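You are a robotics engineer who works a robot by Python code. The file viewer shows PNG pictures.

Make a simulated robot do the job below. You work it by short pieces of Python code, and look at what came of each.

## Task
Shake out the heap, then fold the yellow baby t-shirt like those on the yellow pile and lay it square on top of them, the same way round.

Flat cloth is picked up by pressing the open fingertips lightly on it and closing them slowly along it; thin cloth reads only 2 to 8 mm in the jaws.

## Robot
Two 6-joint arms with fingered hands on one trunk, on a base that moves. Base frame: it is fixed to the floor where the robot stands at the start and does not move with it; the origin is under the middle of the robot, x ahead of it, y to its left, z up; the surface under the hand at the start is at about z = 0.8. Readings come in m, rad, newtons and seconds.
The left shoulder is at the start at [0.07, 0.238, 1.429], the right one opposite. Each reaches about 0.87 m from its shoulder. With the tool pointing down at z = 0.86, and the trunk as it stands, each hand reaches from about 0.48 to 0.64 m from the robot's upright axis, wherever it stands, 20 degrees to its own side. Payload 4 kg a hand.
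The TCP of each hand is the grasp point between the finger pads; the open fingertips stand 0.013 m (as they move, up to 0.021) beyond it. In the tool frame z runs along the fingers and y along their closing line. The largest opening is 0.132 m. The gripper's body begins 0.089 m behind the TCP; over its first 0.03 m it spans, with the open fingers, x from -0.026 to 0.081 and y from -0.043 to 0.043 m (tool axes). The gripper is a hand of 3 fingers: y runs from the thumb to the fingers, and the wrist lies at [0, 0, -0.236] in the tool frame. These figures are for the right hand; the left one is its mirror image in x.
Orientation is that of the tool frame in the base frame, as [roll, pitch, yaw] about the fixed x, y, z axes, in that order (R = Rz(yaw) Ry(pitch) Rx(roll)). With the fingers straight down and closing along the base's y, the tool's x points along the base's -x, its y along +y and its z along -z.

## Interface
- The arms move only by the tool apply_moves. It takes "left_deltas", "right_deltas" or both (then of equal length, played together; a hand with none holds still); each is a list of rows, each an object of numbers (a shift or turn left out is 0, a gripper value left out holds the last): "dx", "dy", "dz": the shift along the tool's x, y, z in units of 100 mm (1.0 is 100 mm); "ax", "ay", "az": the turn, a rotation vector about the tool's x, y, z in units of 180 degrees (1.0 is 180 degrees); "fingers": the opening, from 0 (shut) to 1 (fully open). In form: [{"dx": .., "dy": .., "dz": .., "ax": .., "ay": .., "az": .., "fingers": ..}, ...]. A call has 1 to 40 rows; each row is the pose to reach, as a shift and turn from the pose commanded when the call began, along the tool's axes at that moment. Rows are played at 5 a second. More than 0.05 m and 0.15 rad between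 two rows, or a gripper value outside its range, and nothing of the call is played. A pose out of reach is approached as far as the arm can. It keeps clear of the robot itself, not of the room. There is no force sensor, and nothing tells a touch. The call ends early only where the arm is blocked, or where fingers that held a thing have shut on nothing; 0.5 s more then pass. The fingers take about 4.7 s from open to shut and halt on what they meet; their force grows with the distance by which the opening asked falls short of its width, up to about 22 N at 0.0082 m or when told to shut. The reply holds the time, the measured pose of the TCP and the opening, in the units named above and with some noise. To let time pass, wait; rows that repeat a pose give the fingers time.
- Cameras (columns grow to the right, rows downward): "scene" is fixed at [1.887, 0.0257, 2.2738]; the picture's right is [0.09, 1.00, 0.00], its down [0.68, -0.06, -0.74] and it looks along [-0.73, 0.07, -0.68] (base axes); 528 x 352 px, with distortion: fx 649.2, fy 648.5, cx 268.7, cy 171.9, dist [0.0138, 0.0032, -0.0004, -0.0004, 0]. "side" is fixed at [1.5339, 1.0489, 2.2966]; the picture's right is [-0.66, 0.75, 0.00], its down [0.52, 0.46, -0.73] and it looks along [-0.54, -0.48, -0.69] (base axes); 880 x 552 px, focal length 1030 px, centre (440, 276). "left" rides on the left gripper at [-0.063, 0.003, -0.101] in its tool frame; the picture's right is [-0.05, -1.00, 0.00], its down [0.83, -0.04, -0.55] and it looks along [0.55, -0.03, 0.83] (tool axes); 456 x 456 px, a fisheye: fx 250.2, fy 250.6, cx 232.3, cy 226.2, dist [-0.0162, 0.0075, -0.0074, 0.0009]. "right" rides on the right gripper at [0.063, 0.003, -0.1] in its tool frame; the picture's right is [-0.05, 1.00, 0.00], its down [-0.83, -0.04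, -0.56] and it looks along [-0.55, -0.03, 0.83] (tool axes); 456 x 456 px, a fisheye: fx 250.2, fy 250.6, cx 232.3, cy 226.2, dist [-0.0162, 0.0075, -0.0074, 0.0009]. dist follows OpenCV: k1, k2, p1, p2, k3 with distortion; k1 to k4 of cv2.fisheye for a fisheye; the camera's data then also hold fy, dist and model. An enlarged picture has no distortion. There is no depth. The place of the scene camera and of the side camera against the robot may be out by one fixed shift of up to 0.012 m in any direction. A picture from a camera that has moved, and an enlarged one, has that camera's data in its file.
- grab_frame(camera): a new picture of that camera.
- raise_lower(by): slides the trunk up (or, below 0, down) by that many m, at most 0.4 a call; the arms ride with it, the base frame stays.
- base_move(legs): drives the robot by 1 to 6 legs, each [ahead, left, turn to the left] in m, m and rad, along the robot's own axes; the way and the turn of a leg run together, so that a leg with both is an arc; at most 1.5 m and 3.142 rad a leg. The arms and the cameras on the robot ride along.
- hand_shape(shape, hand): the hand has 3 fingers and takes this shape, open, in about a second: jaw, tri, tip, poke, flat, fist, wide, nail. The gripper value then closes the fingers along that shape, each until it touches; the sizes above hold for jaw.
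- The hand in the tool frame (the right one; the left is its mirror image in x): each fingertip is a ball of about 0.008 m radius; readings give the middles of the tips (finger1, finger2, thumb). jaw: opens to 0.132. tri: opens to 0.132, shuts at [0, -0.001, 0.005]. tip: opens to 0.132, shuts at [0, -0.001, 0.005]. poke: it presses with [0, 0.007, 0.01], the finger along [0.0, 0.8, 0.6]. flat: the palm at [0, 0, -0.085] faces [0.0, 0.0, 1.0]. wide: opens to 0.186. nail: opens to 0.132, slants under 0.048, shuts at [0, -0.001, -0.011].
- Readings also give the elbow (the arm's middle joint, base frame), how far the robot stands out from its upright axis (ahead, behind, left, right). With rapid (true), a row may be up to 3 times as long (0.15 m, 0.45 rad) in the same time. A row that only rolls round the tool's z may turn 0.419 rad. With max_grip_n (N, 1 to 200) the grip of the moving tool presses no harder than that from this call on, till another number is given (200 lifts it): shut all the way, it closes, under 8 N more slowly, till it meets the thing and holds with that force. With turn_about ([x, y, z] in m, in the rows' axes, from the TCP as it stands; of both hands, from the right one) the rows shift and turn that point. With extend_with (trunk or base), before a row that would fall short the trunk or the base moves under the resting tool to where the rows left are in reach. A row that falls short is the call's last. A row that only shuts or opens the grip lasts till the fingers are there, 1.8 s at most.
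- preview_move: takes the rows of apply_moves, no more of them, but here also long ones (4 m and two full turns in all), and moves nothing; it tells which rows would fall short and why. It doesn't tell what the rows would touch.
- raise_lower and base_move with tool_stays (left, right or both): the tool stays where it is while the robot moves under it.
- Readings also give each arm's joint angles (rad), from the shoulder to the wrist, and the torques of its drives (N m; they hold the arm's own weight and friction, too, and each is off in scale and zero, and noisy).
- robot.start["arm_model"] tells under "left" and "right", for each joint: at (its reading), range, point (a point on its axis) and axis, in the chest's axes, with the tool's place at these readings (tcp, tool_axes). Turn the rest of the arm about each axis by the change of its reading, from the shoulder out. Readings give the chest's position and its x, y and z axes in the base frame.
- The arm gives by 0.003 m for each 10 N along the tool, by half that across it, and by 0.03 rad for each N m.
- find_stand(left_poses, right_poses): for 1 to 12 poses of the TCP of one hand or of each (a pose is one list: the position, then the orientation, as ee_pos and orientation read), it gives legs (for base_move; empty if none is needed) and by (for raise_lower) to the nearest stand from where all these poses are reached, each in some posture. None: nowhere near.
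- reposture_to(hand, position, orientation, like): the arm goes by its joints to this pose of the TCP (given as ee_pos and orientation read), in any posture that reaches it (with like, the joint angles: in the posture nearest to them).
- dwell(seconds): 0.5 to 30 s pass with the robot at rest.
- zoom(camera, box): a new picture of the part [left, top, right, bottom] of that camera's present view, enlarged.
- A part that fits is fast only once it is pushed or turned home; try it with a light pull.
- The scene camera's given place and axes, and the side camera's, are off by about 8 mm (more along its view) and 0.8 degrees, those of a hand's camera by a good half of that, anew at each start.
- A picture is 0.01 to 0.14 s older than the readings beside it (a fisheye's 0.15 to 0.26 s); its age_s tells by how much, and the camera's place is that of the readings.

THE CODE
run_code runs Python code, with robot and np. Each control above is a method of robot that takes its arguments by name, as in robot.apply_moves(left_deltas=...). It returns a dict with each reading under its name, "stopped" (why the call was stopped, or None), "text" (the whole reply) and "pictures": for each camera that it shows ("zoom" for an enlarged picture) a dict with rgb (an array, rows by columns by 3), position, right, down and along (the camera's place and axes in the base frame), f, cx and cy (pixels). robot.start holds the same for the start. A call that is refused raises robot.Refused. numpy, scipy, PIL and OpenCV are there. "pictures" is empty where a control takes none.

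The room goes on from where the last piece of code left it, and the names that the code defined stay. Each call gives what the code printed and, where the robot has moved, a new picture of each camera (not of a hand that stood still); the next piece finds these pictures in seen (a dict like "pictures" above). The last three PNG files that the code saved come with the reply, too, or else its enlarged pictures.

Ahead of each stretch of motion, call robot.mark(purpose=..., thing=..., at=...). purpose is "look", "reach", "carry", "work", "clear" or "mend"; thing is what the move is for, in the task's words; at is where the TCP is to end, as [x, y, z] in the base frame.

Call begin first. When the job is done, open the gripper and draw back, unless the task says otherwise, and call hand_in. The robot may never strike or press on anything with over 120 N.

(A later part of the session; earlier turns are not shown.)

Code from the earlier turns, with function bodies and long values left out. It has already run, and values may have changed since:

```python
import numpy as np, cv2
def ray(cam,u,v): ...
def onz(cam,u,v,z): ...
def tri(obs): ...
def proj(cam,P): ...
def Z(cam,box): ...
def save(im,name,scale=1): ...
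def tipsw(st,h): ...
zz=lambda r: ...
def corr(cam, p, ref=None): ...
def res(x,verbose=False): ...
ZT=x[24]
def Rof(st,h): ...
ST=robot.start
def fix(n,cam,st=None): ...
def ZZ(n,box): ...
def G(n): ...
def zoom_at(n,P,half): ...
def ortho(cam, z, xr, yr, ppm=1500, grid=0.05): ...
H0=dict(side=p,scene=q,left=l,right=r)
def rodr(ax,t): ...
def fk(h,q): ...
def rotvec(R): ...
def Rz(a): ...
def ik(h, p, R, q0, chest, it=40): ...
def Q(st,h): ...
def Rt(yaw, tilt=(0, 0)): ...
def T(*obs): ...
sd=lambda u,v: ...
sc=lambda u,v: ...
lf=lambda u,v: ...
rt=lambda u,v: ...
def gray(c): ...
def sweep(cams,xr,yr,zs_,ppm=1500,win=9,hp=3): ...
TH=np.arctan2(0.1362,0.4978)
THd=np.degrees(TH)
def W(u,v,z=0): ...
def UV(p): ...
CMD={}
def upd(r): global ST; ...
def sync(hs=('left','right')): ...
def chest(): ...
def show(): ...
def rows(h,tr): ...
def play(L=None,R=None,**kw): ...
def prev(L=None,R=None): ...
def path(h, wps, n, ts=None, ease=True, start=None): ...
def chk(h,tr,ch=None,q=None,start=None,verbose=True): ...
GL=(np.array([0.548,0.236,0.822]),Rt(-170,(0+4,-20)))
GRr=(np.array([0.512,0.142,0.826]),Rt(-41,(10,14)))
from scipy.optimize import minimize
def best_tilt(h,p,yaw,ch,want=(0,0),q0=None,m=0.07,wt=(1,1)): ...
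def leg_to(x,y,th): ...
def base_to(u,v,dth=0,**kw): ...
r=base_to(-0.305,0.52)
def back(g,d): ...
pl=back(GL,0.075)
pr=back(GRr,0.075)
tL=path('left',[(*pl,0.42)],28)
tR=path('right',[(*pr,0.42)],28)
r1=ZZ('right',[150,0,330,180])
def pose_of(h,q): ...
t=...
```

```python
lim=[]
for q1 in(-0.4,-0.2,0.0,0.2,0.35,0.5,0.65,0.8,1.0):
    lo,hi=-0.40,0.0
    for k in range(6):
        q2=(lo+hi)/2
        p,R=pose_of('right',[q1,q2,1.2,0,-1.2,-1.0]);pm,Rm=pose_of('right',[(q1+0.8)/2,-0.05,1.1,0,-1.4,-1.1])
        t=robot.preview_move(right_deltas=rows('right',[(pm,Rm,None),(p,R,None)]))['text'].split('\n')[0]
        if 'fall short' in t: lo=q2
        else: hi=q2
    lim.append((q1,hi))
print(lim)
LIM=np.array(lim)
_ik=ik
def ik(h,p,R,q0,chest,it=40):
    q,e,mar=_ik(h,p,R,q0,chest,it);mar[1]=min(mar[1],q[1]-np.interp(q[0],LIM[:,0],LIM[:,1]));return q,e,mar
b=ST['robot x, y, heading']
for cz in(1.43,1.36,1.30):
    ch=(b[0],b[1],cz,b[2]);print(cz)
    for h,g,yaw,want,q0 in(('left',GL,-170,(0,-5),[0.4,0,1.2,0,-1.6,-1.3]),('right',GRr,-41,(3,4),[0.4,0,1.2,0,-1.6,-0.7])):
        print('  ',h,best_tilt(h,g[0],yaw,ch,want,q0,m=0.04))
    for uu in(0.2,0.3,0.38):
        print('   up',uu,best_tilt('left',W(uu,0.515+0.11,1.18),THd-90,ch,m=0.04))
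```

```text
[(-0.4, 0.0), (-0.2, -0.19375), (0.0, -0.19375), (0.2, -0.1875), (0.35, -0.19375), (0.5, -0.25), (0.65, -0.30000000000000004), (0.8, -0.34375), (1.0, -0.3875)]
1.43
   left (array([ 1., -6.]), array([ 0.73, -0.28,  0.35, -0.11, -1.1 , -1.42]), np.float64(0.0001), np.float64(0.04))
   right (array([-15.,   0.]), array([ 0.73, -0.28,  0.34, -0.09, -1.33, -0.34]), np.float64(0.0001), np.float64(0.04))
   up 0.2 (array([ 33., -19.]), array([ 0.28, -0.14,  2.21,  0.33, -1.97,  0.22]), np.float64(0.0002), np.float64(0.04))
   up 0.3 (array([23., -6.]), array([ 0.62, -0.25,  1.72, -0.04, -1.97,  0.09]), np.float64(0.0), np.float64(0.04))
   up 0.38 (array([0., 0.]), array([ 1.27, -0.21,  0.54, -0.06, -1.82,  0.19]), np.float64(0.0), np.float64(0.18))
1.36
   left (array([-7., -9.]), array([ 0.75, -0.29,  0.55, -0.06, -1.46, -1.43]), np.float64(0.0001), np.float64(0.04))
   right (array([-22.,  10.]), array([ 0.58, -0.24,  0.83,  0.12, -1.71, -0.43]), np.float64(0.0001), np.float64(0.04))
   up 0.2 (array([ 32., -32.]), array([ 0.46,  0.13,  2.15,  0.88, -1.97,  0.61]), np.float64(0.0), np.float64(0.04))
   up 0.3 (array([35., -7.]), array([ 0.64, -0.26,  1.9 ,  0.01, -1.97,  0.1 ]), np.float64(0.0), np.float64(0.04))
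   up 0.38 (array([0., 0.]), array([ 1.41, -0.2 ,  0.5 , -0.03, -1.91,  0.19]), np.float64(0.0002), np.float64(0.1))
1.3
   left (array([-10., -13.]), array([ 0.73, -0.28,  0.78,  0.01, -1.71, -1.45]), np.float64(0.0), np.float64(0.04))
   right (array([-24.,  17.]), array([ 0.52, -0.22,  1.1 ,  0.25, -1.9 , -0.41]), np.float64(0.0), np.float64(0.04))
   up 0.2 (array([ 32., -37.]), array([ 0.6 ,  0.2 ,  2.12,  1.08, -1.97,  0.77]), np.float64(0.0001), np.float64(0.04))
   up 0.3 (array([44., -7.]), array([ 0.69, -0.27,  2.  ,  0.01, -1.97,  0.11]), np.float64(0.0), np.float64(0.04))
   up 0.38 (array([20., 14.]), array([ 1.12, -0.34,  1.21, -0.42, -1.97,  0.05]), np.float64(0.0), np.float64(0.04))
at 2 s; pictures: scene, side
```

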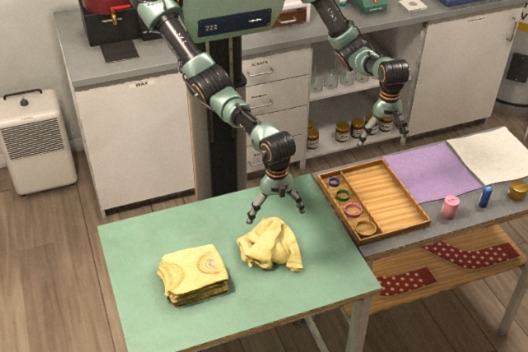

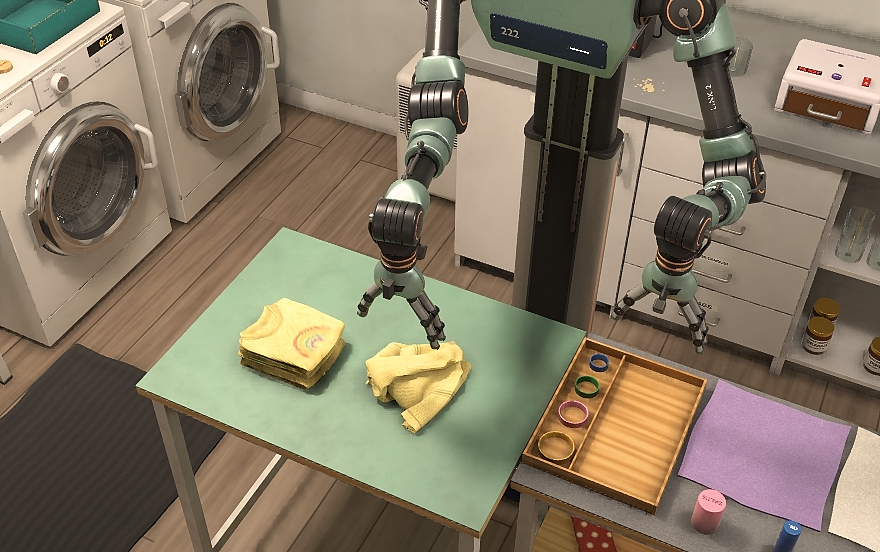

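```python
def hmap(cams,xr,yr,zr=(0.80,0.87),ppm=2000,win=7,ref=0,name='a.png'):
    Hm,Cf=sweep(cams,xr,yr,np.arange(zr[0],zr[1],0.001),ppm,win,4)
    xs=np.arange(xr[1],xr[0],-1/ppm);ys=np.arange(yr[1],yr[0],-1/ppm);X,Y=np.meshgrid(xs,ys,indexing='ij')
    Hs=cv2.medianBlur(Hm.astype(np.float32),5)
    uv=proj(cams[ref],np.stack([X,Y,Hs],-1).reshape(-1,3)).reshape(*X.shape,2).astype(np.float32)
    im=cv2.remap(np.ascontiguousarray(cams[ref]['rgb']).astype(np.uint8),uv[...,0],uv[...,1],cv2.INTER_CUBIC)
    im=cv2.resize(im,None,fx=2,fy=2)
    for gx in np.arange(np.ceil(xr[0]*100),xr[1]*100):
        r=int((xr[1]-gx/100)*ppm)
        if r>=Hm.shape[0]: continue
        cv2.putText(im,'%d'%gx,(0,2*r+4),0,0.45,(200,0,0),1)
        for gy in np.arange(np.ceil(yr[0]*100),yr[1]*100):
            c=int((yr[1]-gy/100)*ppm)
            if c>=Hm.shape[1]: continue
            cv2.putText(im,'%d'%gy,(2*c-8,12),0,0.45,(200,0,0),1)
            if Cf[r,c]>0.2: cv2.putText(im,'%d'%round((Hm[r,c]-ZT)*1000),(2*c-8,2*r+4),0,0.4,(0,0,180),1)
    return im
save(hmap([r1,H0['scene'],H0['side'],H0['right']],(0.45,0.63),(0.05,0.28),win=8),'a.png',1.3)
for t in[(0,27),(-5,25),(-8,24),(5,30)]:
    g=(GRr[0],Rt(-41,t))
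    for d in(0,0.04,0.075):
        q,e,mar=ik('right',*back(g,d),[0.4,0,1.2,0,-1.6,-0.7],chest());print(t,d,np.round(q,2),round(e,4),round(mar.min(),2))
for t in[(0,-15),(0,-20),(4,-20)]:
    g=(GL[0],Rt(-170,t))
    for d in(0,0.04,0.075):
        q,e,mar=ik('left',*back(g,d),[0.4,0,1.2,0,-1.6,-1.4],chest());print(t,d,np.round(q,2),round(e,4),round(mar.min(),2))
```

```text
(0, 27) 0 [ 0.18 -0.19  1.19  0.28 -1.25 -0.64] 0.0001 0.0
(0, 27) 0.04 [ 0.13 -0.17  1.38  0.29 -1.39 -0.62] 0.0001 0.02
(0, 27) 0.075 [ 0.11 -0.14  1.51  0.31 -1.49 -0.59] 0.0001 0.05
(-5, 25) 0 [ 0.25 -0.18  1.1   0.28 -1.32 -0.61] 0.0 0.01
(-5, 25) 0.04 [ 0.21 -0.16  1.28  0.29 -1.46 -0.59] 0.0 0.03
(-5, 25) 0.075 [ 0.2  -0.14  1.41  0.31 -1.57 -0.56] 0.0 0.05
(-8, 24) 0 [ 0.3  -0.18  1.04  0.28 -1.36 -0.6 ] 0.0 0.02
(-8, 24) 0.04 [ 0.27 -0.16  1.21  0.29 -1.5  -0.57] 0.0 0.03
(-8, 24) 0.075 [ 0.25 -0.13  1.34  0.31 -1.61 -0.55] 0.0 0.06
(5, 30) 0 [ 0.11 -0.18  1.26  0.32 -1.16 -0.69] 0.0002 0.01
(5, 30) 0.04 [ 0.05 -0.16  1.45  0.33 -1.29 -0.66] 0.0002 0.03
(5, 30) 0.075 [ 0.01 -0.13  1.59  0.35 -1.39 -0.63] 0.0001 0.06
(0, -15) 0 [ 0.77 -0.23  0.28  0.11 -1.09 -1.54] 0.0001 0.1
(0, -15) 0.04 [ 0.6  -0.24  0.72  0.07 -1.37 -1.54] 0.0 0.05
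(0, -15) 0.075 [ 0.56 -0.24  0.91  0.06 -1.51 -1.53] 0.0001 0.03
(0, -20) 0 [ 0.83 -0.2   0.15  0.25 -1.04 -1.64] 0.0028 0.11
(0, -20) 0.04 [ 0.62 -0.19  0.67  0.19 -1.36 -1.59] 0.0 0.1
(0, -20) 0.075 [ 0.58 -0.19  0.86  0.19 -1.5  -1.57] 0.0001 0.09
(4, -20) 0 [ 0.62 -0.2   0.53  0.21 -1.16 -1.62] 0.0001 0.09
(4, -20) 0.04 [ 0.52 -0.2   0.84  0.19 -1.36 -1.6 ] 0.0001 0.06
(4, -20) 0.075 [ 0.48 -0.19  1.01  0.19 -1.5  -1.59] 0.0 0.05
at 2 s; pictures: a.png
```

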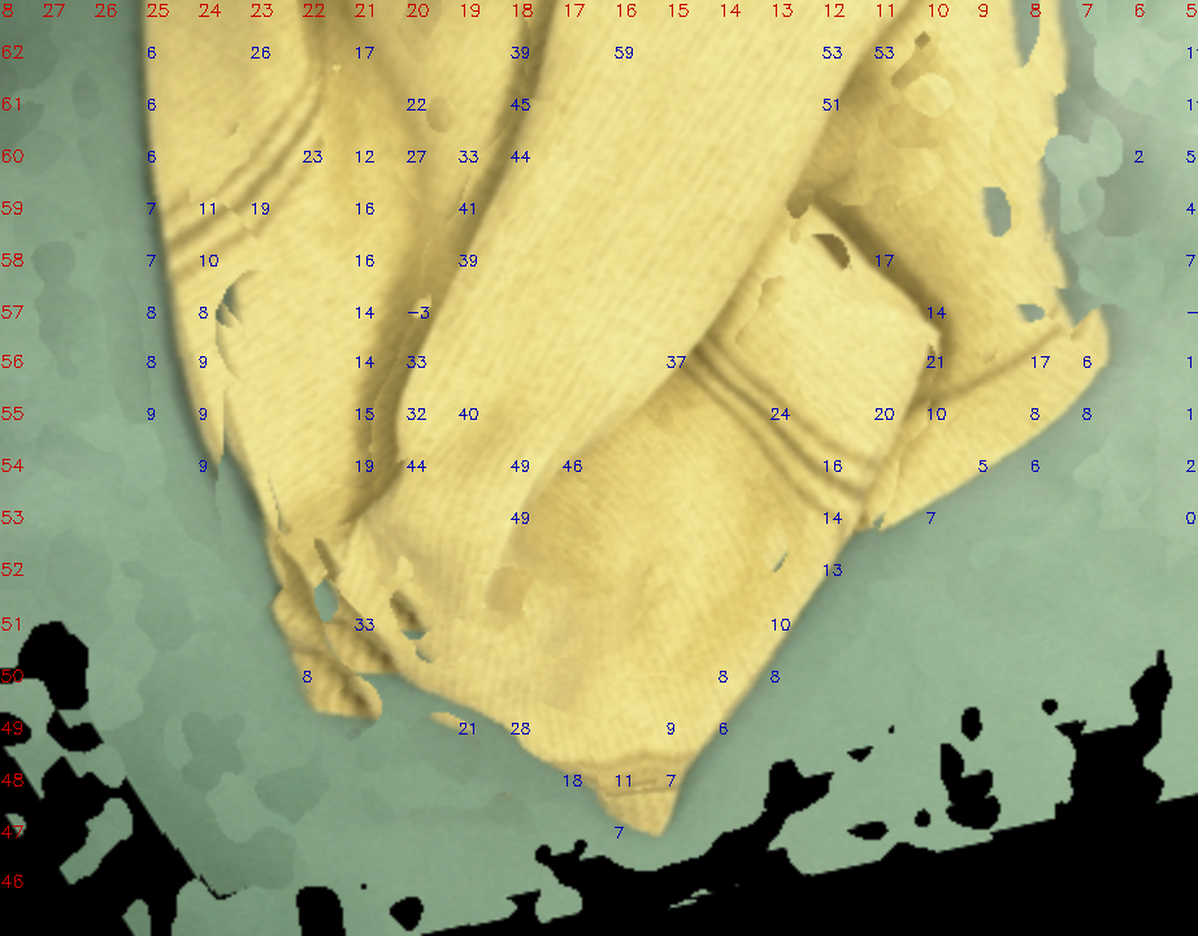

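```python
GL=(np.array([0.557,0.240,0.826]),Rt(-162,(5,-18)));GRr=(np.array([0.503,0.138,0.826]),Rt(-33,(-7,26)))
pl=back(GL,0.06);pr=back(GRr,0.06)
tL=path('left',[(np.array([0.50,0.40,0.97]),Rt(-72,(8,-10)),0.5),(*pl,0.32)],32)
tR=path('right',[(np.array([0.575,0.13,0.95]),Rt(-10,(-8,14)),0.5),(*pr,0.32)],32)
chk('left',tL);chk('right',tR);prev(tL,tR)
```

```text
left n 32 step 0.014 rot 0.125 dq 0.13 margin 0.01 (0, 4) err 0.0002 bad [] q [ 0.5  -0.21  0.95  0.15 -1.43 -1.44]
right n 32 step 0.007 rot 0.042 dq 0.03 margin 0.01 (0, 1) err 0.0002 bad [] q [ 0.2  -0.13  1.36  0.34 -1.55 -0.71]
every row is in reach
left fingertips at the last pose, as now bent (base frame): [[0.562, 0.185, 0.903], [0.584, 0.192, 0.902], [0.529, 0.323, 0.856]]
right fingertips at the last pose, as now bent (base frame): [[0.54, 0.174, 0.903], [0.56, 0.163, 0.894], [0.466, 0.054, 0.854]]
at 2 s; pictures: scene, side
```

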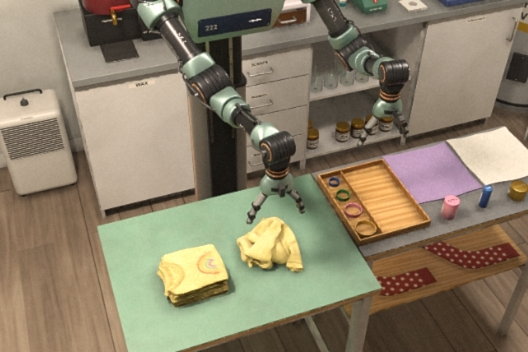

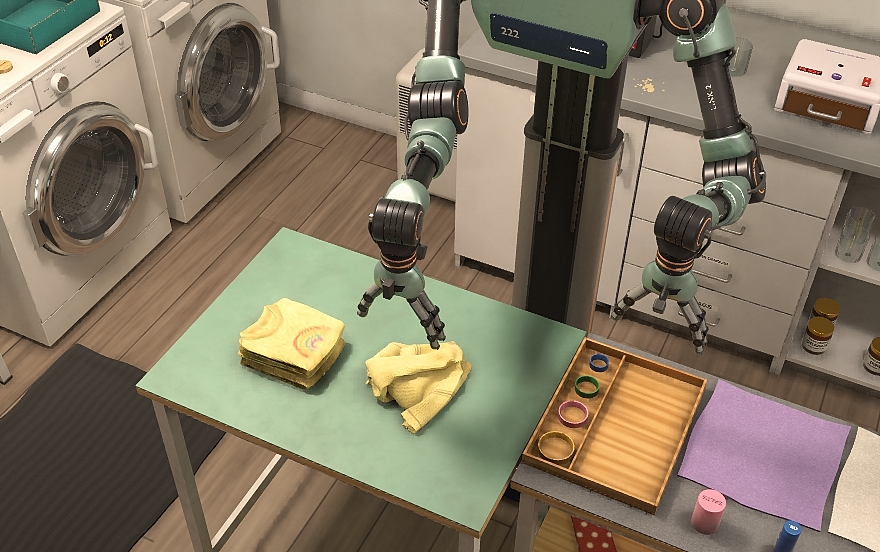

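```python
play(tL,tR);show();print(ST['left_fingertips'],ST['right_fingertips']);print(tipsw(ST,'left'),tipsw(ST,'right'))
```

```text
left [0.5516 0.2562 0.8826] uv [0.2535 0.568  0.8826] err mm [-0.3 -2.3 -0.2] rot 0.2 w 0.042 q [ 0.49 -0.21  0.98  0.14 -1.44 -1.44]
right [0.5086 0.1098 0.8803] uv [0.1734 0.4382 0.8803] err mm [-1.5 -2.   0.8] rot 0.2 w 0.0428 q [ 0.18 -0.13  1.38  0.34 -1.56 -0.71]
t 9.3 base [0.0288, 0.0587, 0.263] [-0.3029  0.5155] chest z 1.4286
[[-0.0114, 0.0297, 0.0047], [0.012, 0.0295, 0.0054], [0.0007, -0.0303, 0.0047]] [[0.0119, 0.0293, 0.0056], [-0.0121, 0.0291, 0.0055], [0.0001, -0.031, 0.0042]]
[[0.5499 0.2245 0.8879]
 [0.5722 0.2316 0.8867]
 [0.5437 0.2822 0.8684]] [[0.5147 0.1403 0.8881]
 [0.5342 0.129  0.88  ]
 [0.4905 0.0878 0.8673]]
at 9 s; pictures: scene, right, left, side
```

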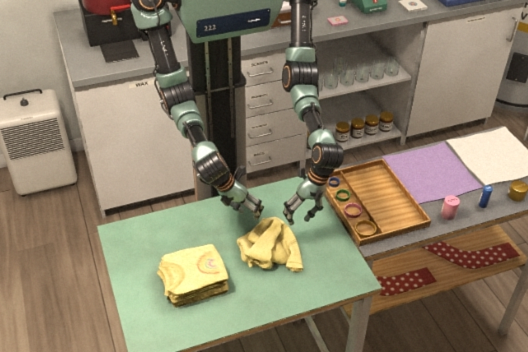

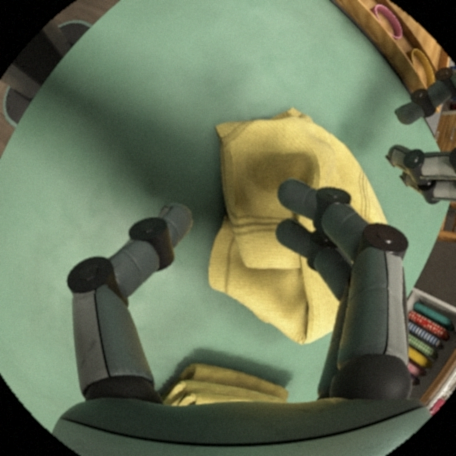

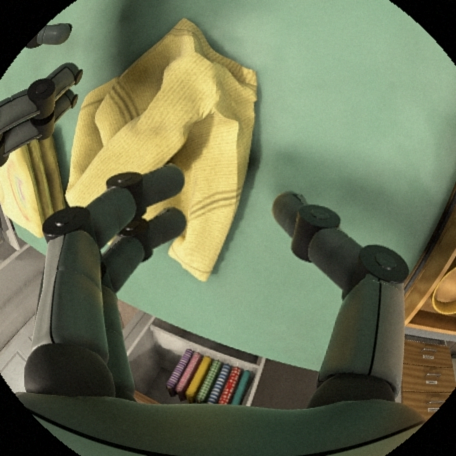

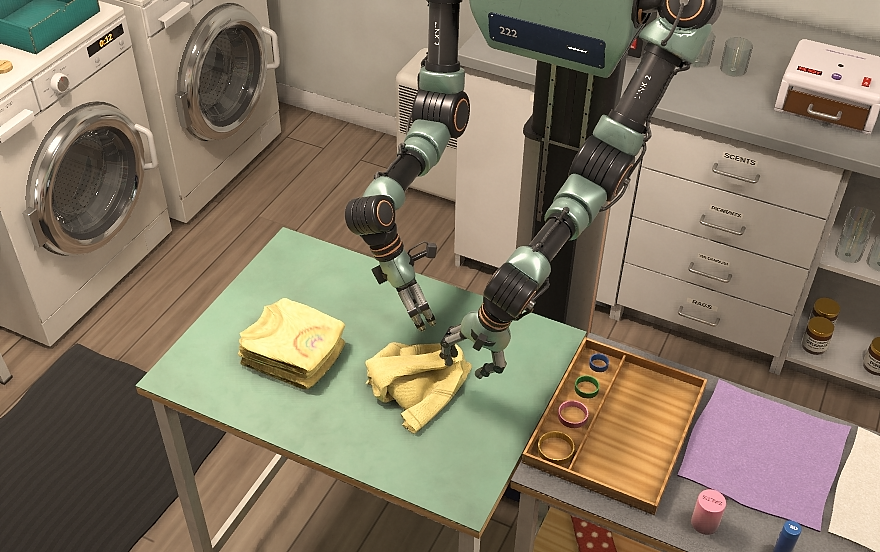

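```python
r2=ZZ('right',[170,90,330,290]);l2=ZZ('left',[130,10,290,250])
save(np.hstack([r2['rgb'],l2['rgb']]),'a.png',1.8)
save(hmap([r2,l2,r1,H0['scene']],(0.45,0.63),(0.05,0.28),win=8),'b.png',1.3)
```

```text
at 9 s; pictures: a.png, b.png
```

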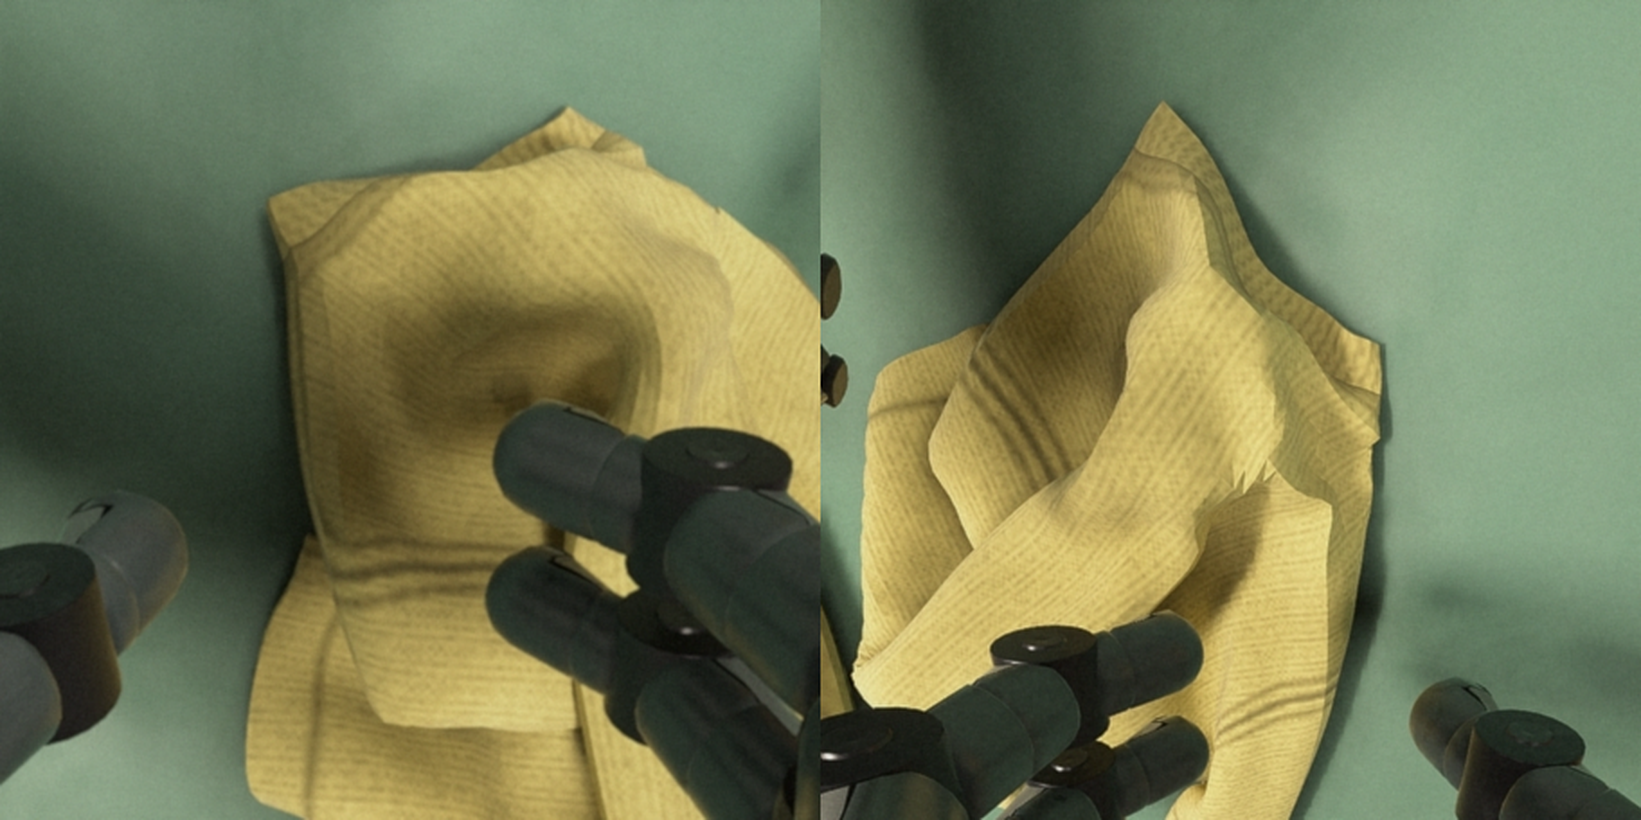

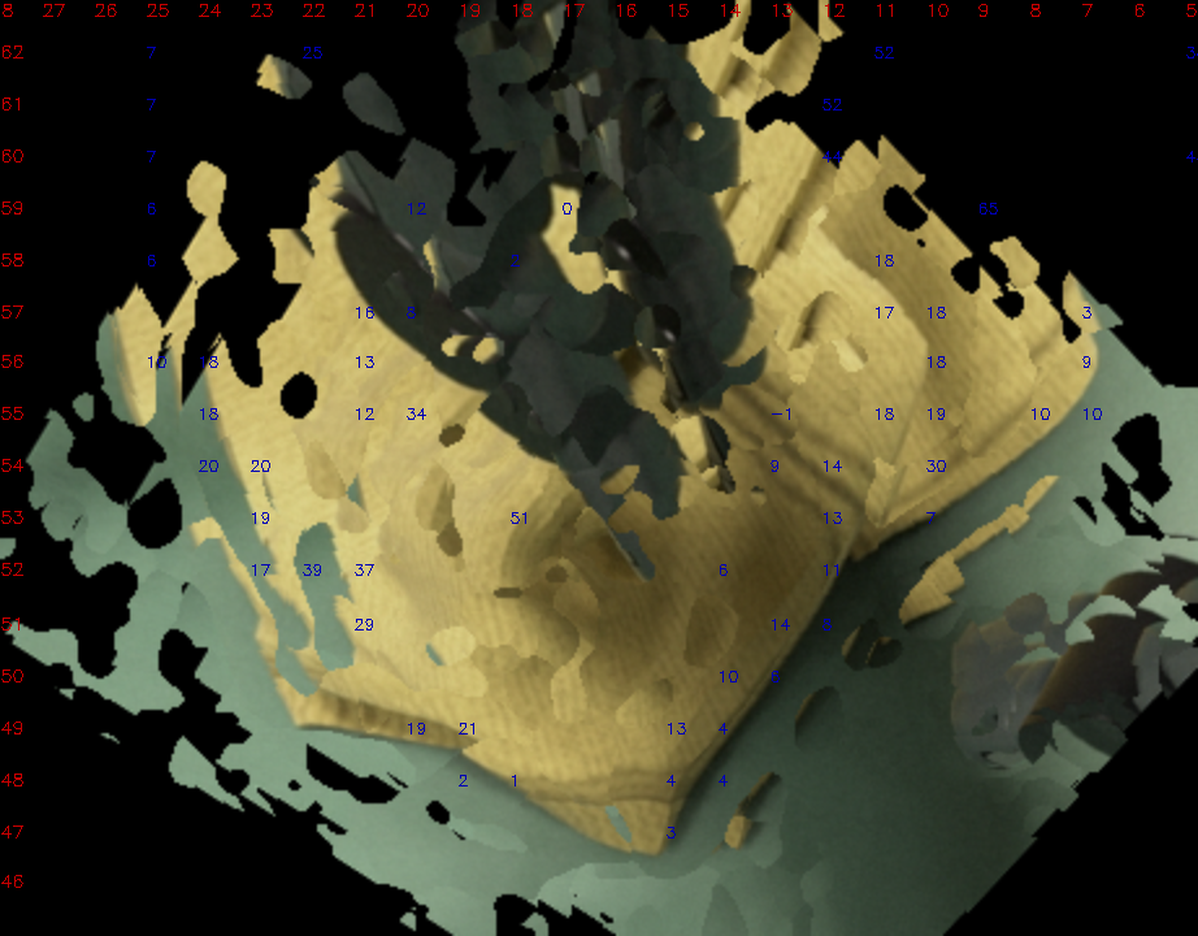

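```python
ZT=0.8035
def tips_local(g): return np.array([[0.012,0.008+0.066*g,0.005],[-0.012,0.008+0.066*g,0.005],[0,-0.009-0.066*g,0.0042]])
def pinch_pose(xy,R,g,anchor,clear,zs=None):
    # anchor: 'f' fingers' middle, 't' thumb, 'c' centre stays over xy; lowest tip 'clear' above the surface
    t=tips_local(g)@R.T;a={'f':t[:2].mean(0),'t':t[2],'c':(t[:2].mean(0)+t[2])/2}[anchor]
    return (np.array([xy[0]-a[0],xy[1]-a[1],(ZT if zs is None else zs)+0.008+clear-t[:,2].min()]),R,g)
def close_traj(xy,R,g0,anchor,clear,n=10,hold=2,zs=None,gend=0.03):
    out=[]
    for g in np.linspace(g0,0,n+1)[1:]:
        p,_,_=pinch_pose(xy,R,max(g,gend),anchor,clear,zs);out.append((p,R,g))
    return out+[out[-1]]*hold
sync()
RL,RR_=GL[1],GRr[1]
xyL=(0.566,0.217);xyR=(0.513,0.153)
tL=path('left',[pinch_pose(xyL,RL,0.30,'f',0.001)],8)+close_traj(xyL,RL,0.30,'f',0.001)
tR=path('right',[pinch_pose(xyR,RR_,0.30,'f',0.001)],8)+close_traj(xyR,RR_,0.30,'f',0.001)
chk('left',tL);chk('right',tR);prev(tL,tR);print(tL[-1][0],tR[-1][0])
```

```text
left n 20 step 0.009 rot 0.001 dq 0.07 margin 0.05 (0, 1) err 0.0002 bad [] q [ 0.73 -0.22  0.34  0.19 -1.04 -1.47]
right n 20 step 0.009 rot 0.001 dq 0.04 margin 0.02 (16, 1) err 0.0002 bad [] q [ 0.28 -0.17  1.04  0.31 -1.32 -0.76]
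every row is in reach
left fingertips at the last pose, as now bent (base frame): [[0.56, 0.197, 0.826], [0.582, 0.204, 0.825], [0.554, 0.254, 0.808]]
right fingertips at the last pose, as now bent (base frame): [[0.515, 0.173, 0.828], [0.534, 0.162, 0.82], [0.491, 0.121, 0.807]]
[0.5626 0.2275 0.82  ] [0.508  0.1431 0.8196]
at 9 s; pictures: scene, side
```

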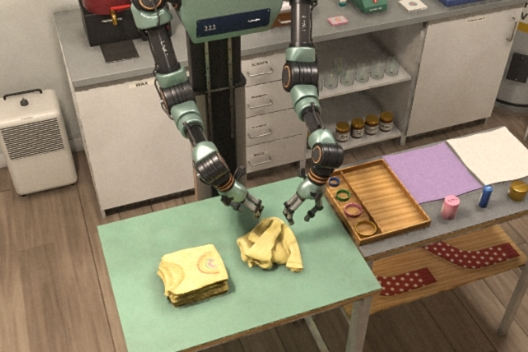

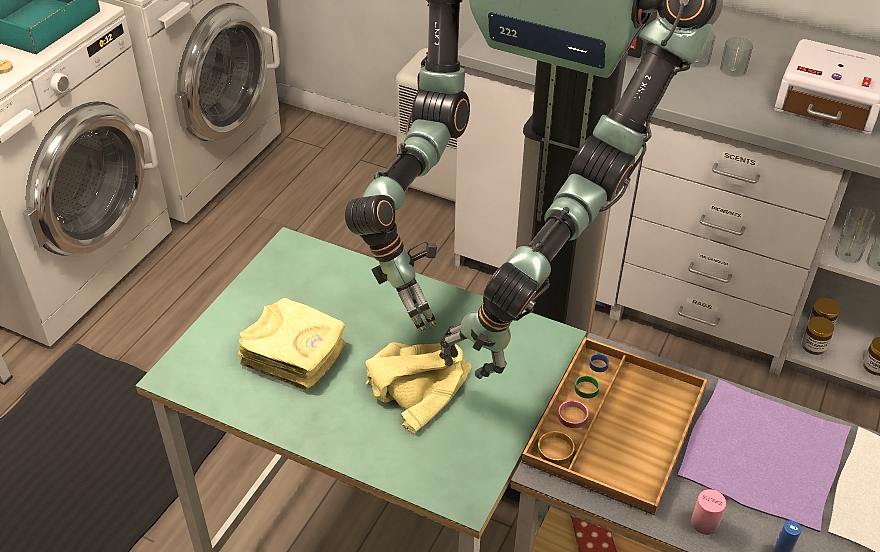

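```python
play(tL,tR);show();print(tipsw(ST,'left'),tipsw(ST,'right'))
r2=ZZ('right',[150,110,330,290]);l2=ZZ('left',[140,110,320,290])
save(np.hstack([r2['rgb'],l2['rgb']]),'a.png',1.5)
```

```text
left [0.5642 0.2284 0.8191] uv [0.2583 0.5379 0.8191] err mm [ 1.6  0.9 -0.9] rot 0.4 w 0.0072 q [ 0.7  -0.23  0.41  0.16 -1.07 -1.46]
right [0.5087 0.1436 0.8197] uv [0.1824 0.4708 0.8197] err mm [0.7 0.5 0.1] rot 0.5 w 0.0028 q [ 0.26 -0.17  1.07  0.32 -1.32 -0.77]
t 14.1 base [0.0288, 0.0587, 0.263] [-0.3029  0.5155] chest z 1.4286
[[0.5556 0.2166 0.8187]
 [0.5779 0.2253 0.8183]
 [0.5626 0.2335 0.8172]] [[0.4994 0.1511 0.8227]
 [0.5219 0.1446 0.8156]
 [0.507  0.1417 0.8175]]
at 14 s; pictures: scene, right, left, side, a.png
```

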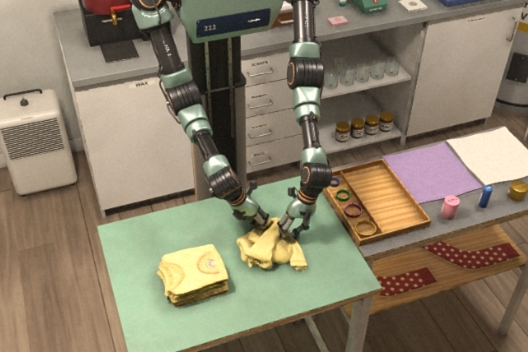

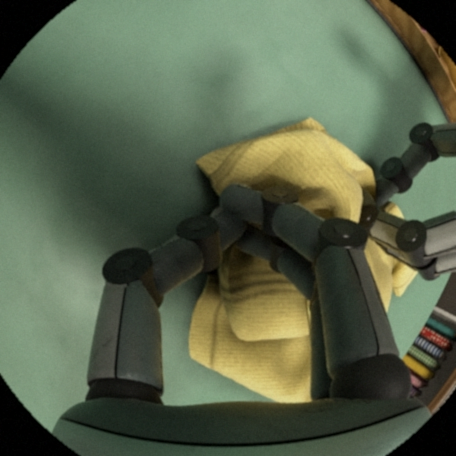

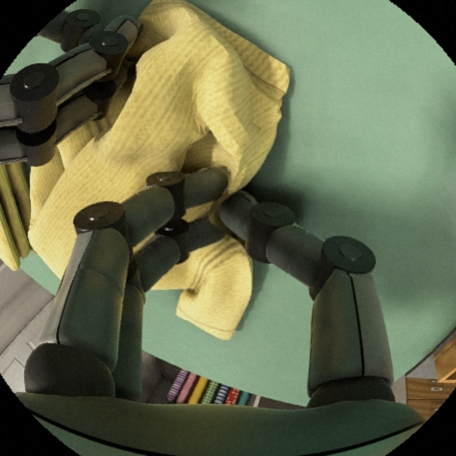

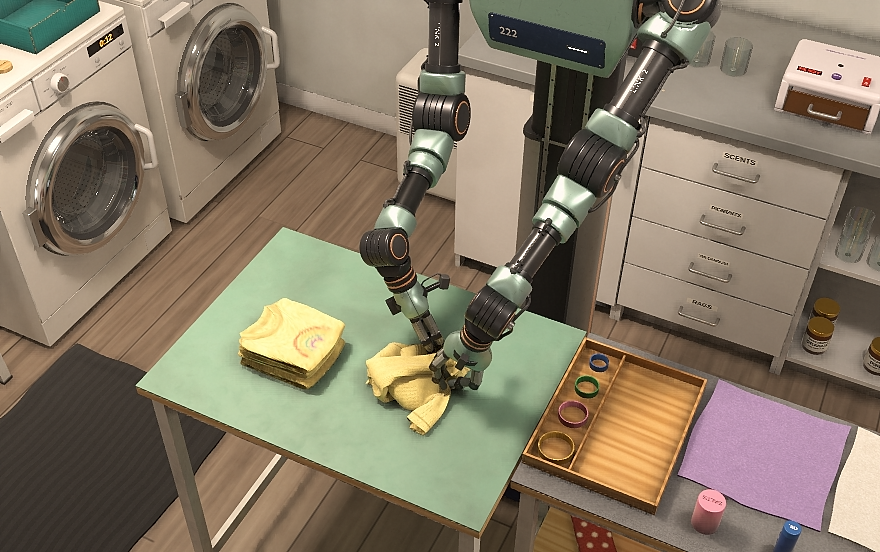

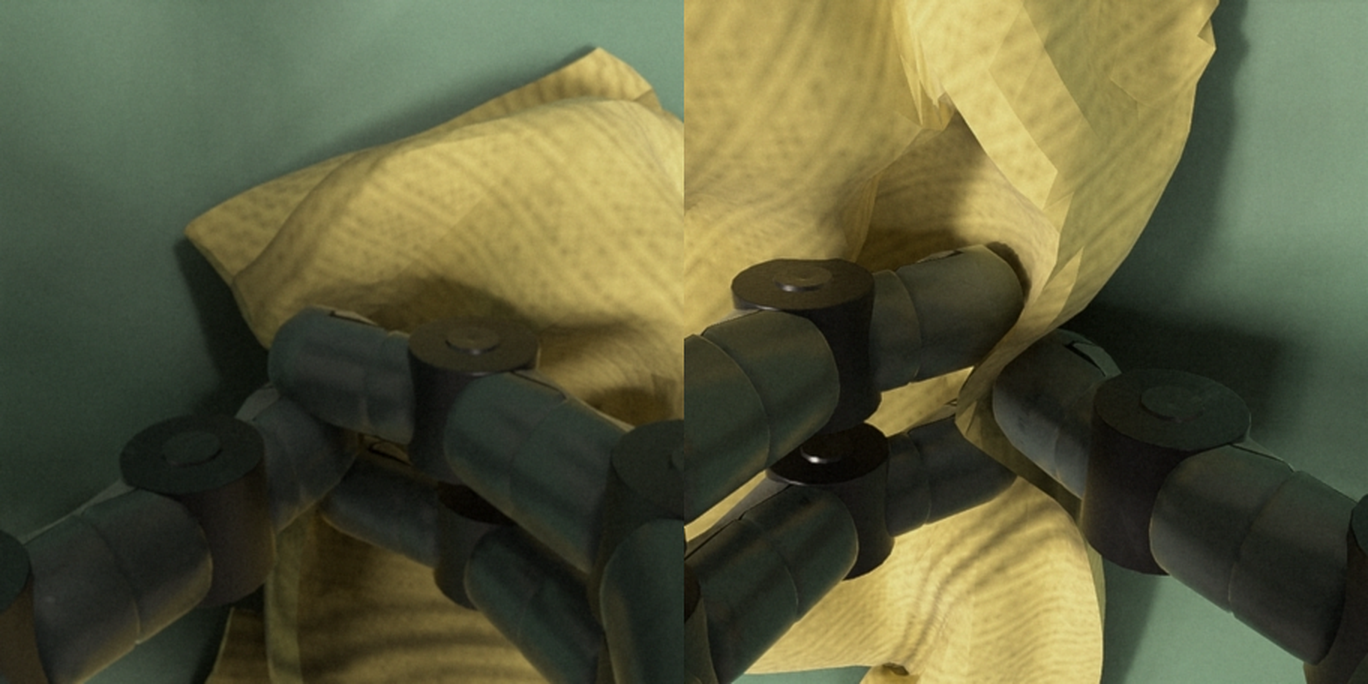

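```python
print(ST['left_fingertips'],ST['right_fingertips'])
p=zoom_at('scene',[0.51,0.15,0.83],0.06);q=ZZ('right',[190,170,280,260]);l=ZZ('left',[60,0,200,140])
save(p['rgb'],'a.png',2);save(np.hstack([q['rgb'],l['rgb']]),'b.png',1.5)
```

```text
[[-0.0118, 0.008, 0.0032], [0.0121, 0.0066, 0.0029], [0.0001, -0.0057, 0.0001]] [[0.0121, 0.0015, 0.0017], [-0.0117, 0.0069, 0.0026], [-0.0002, -0.0031, 0.0013]]
at 14 s; pictures: a.png, b.png
```

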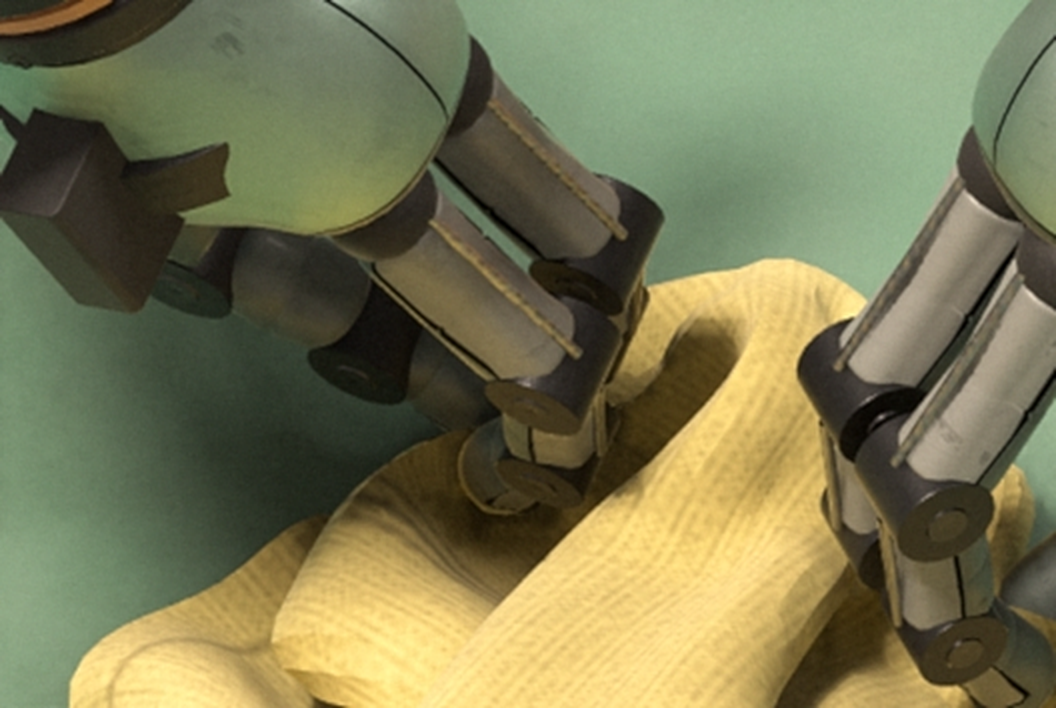

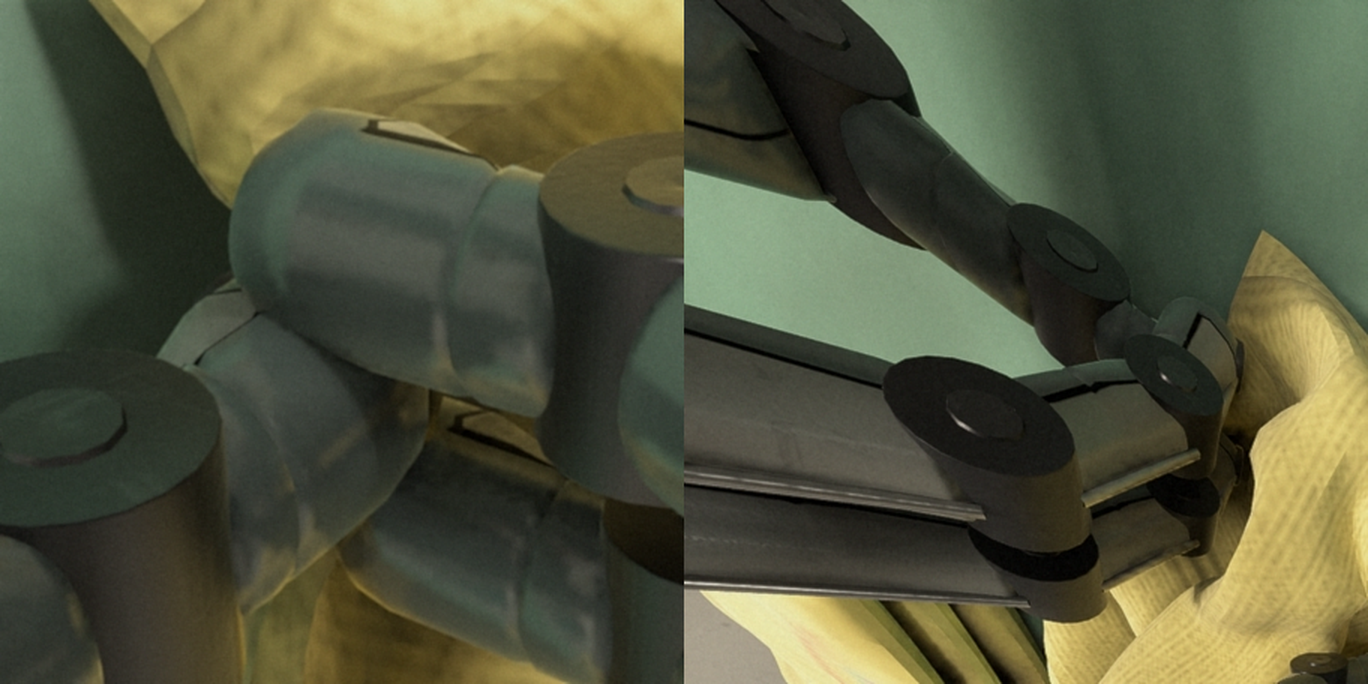

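```python
robot.mark(purpose='work',thing='yellow baby t-shirt: lift by the shoulders to shake it out',at=W(0.30,0.61,1.19).tolist())
tL=path('left',[(CMD['left'][0]+[0,0.008,0.06],Rt(-155,(6,-18)),None)],6)
tR=path('right',[(CMD['right'][0]+[0.012,-0.008,0.06],Rt(-40,(-4,25)),None)],6)
chk('left',tL);chk('right',tR)
play(tL,tR);show();print(ST['left_fingertips'],ST['right_fingertips'])
p=zoom_at('scene',[0.55,0.17,0.85],0.11);save(p['rgb'],'a.png',2)
r2=ZZ('right',[150,110,330,290]);l2=ZZ('left',[140,110,320,290])
save(np.hstack([r2['rgb'],l2['rgb']]),'b.png',1.5)
```

```text
left n 6 step 0.013 rot 0.025 dq 0.12 margin 0.02 (5, 1) err 0.0001 bad [] q [ 0.52 -0.24  0.89  0.12 -1.38 -1.3 ]
right n 6 step 0.013 rot 0.026 dq 0.06 margin -0.01 (5, 1) err 0.0001 bad [3, 4, 5] q [ 0.22 -0.2   1.32  0.25 -1.49 -0.58]
t: 15.7
left_ee_pos: [0.5633, 0.2329, 0.857]
left_orientation: [2.815, 0.021, 0.382]
left_width: 0.0072
left_shape: jaw
left_fingertips: [[-0.0118, 0.008, 0.0032], [0.0121, 0.0066, 0.0029], [0.0001, -0.0057, 0.0001]]
left_joint angles: [0.545, -0.241, 0.0, 0.796, 0.12, -1.293, -1.36]
left_joint torques: [14.1, -3.94, -0.69, 6.05, 0.28, 0.1, -0.09]
left_elbow: [0.235, 0.283, 1.178]
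left hand out of reach, approached as far as the arm can: row 4 (row 4: the arm would meet the robot's body; short by 0.005 m and 0.017 rad)
right_ee_pos: [0.517, 0.1376, 0.8626]
right_orientation: [2.827, -0.335, 2.532]
right_width: 0.0008
right_shape: jaw
right_fingertips: [[0.0121, 0.0015, 0.0017], [-0.0116, 0.0058, 0.0035], [-0.0002, -0.0031, 0.0013]]
right_joint angles: [0.218, -0.187, 0.0, 1.278, 0.272, -1.445, -0.635]
right_joint torques: [11.74, -1.74, 0.56, 4.93, 0.37, 0.0, -0.14]
right_elbow: [0.238, -0.068, 1.128]
left joints allow a turn about the tool's z of: [1.571, -4.363]
right joints allow a turn about the tool's z of: [3.491, -2.269]
trunk travel left (down, up): [-0.875, 0.065]
robot x, y, heading: [0.0287, 0.0587, 0.263]
stands out: [0.6, 0.24, 0.3, 0.3]
chest position: [0.0332, 0.061, 1.4286]
chest axes: [[0.9652, 0.2614, -0.0028], [-0.2614, 0.9652, 0.0001], [0.0028, 0.0007, 1.0]]
left [0.5633 0.2329 0.857 ] uv [0.2586 0.5425 0.857 ] err mm [0. 0. 0.] rot 0.0 w 0.0072 q [ 0.55 -0.24  0.8   0.12 -1.29 -1.36]
right [0.517  0.1376 0.8626] uv [0.1888 0.4628 0.8626] err mm [0. 0. 0.] rot 0.0 w 0.0008 q [ 0.22 -0.19  1.28  0.27 -1.44 -0.64]
t 15.7 base [0.0287, 0.0587, 0.263] [-0.303   0.5155] chest z 1.4286
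[[-0.0118, 0.008, 0.0032], [0.0121, 0.0066, 0.0029], [0.0001, -0.0057, 0.0001]] [[0.0121, 0.0015, 0.0017], [-0.0116, 0.0058, 0.0035], [-0.0002, -0.0031, 0.0013]]
at 16 s; pictures: scene, right, left, side, a.png, b.png
```

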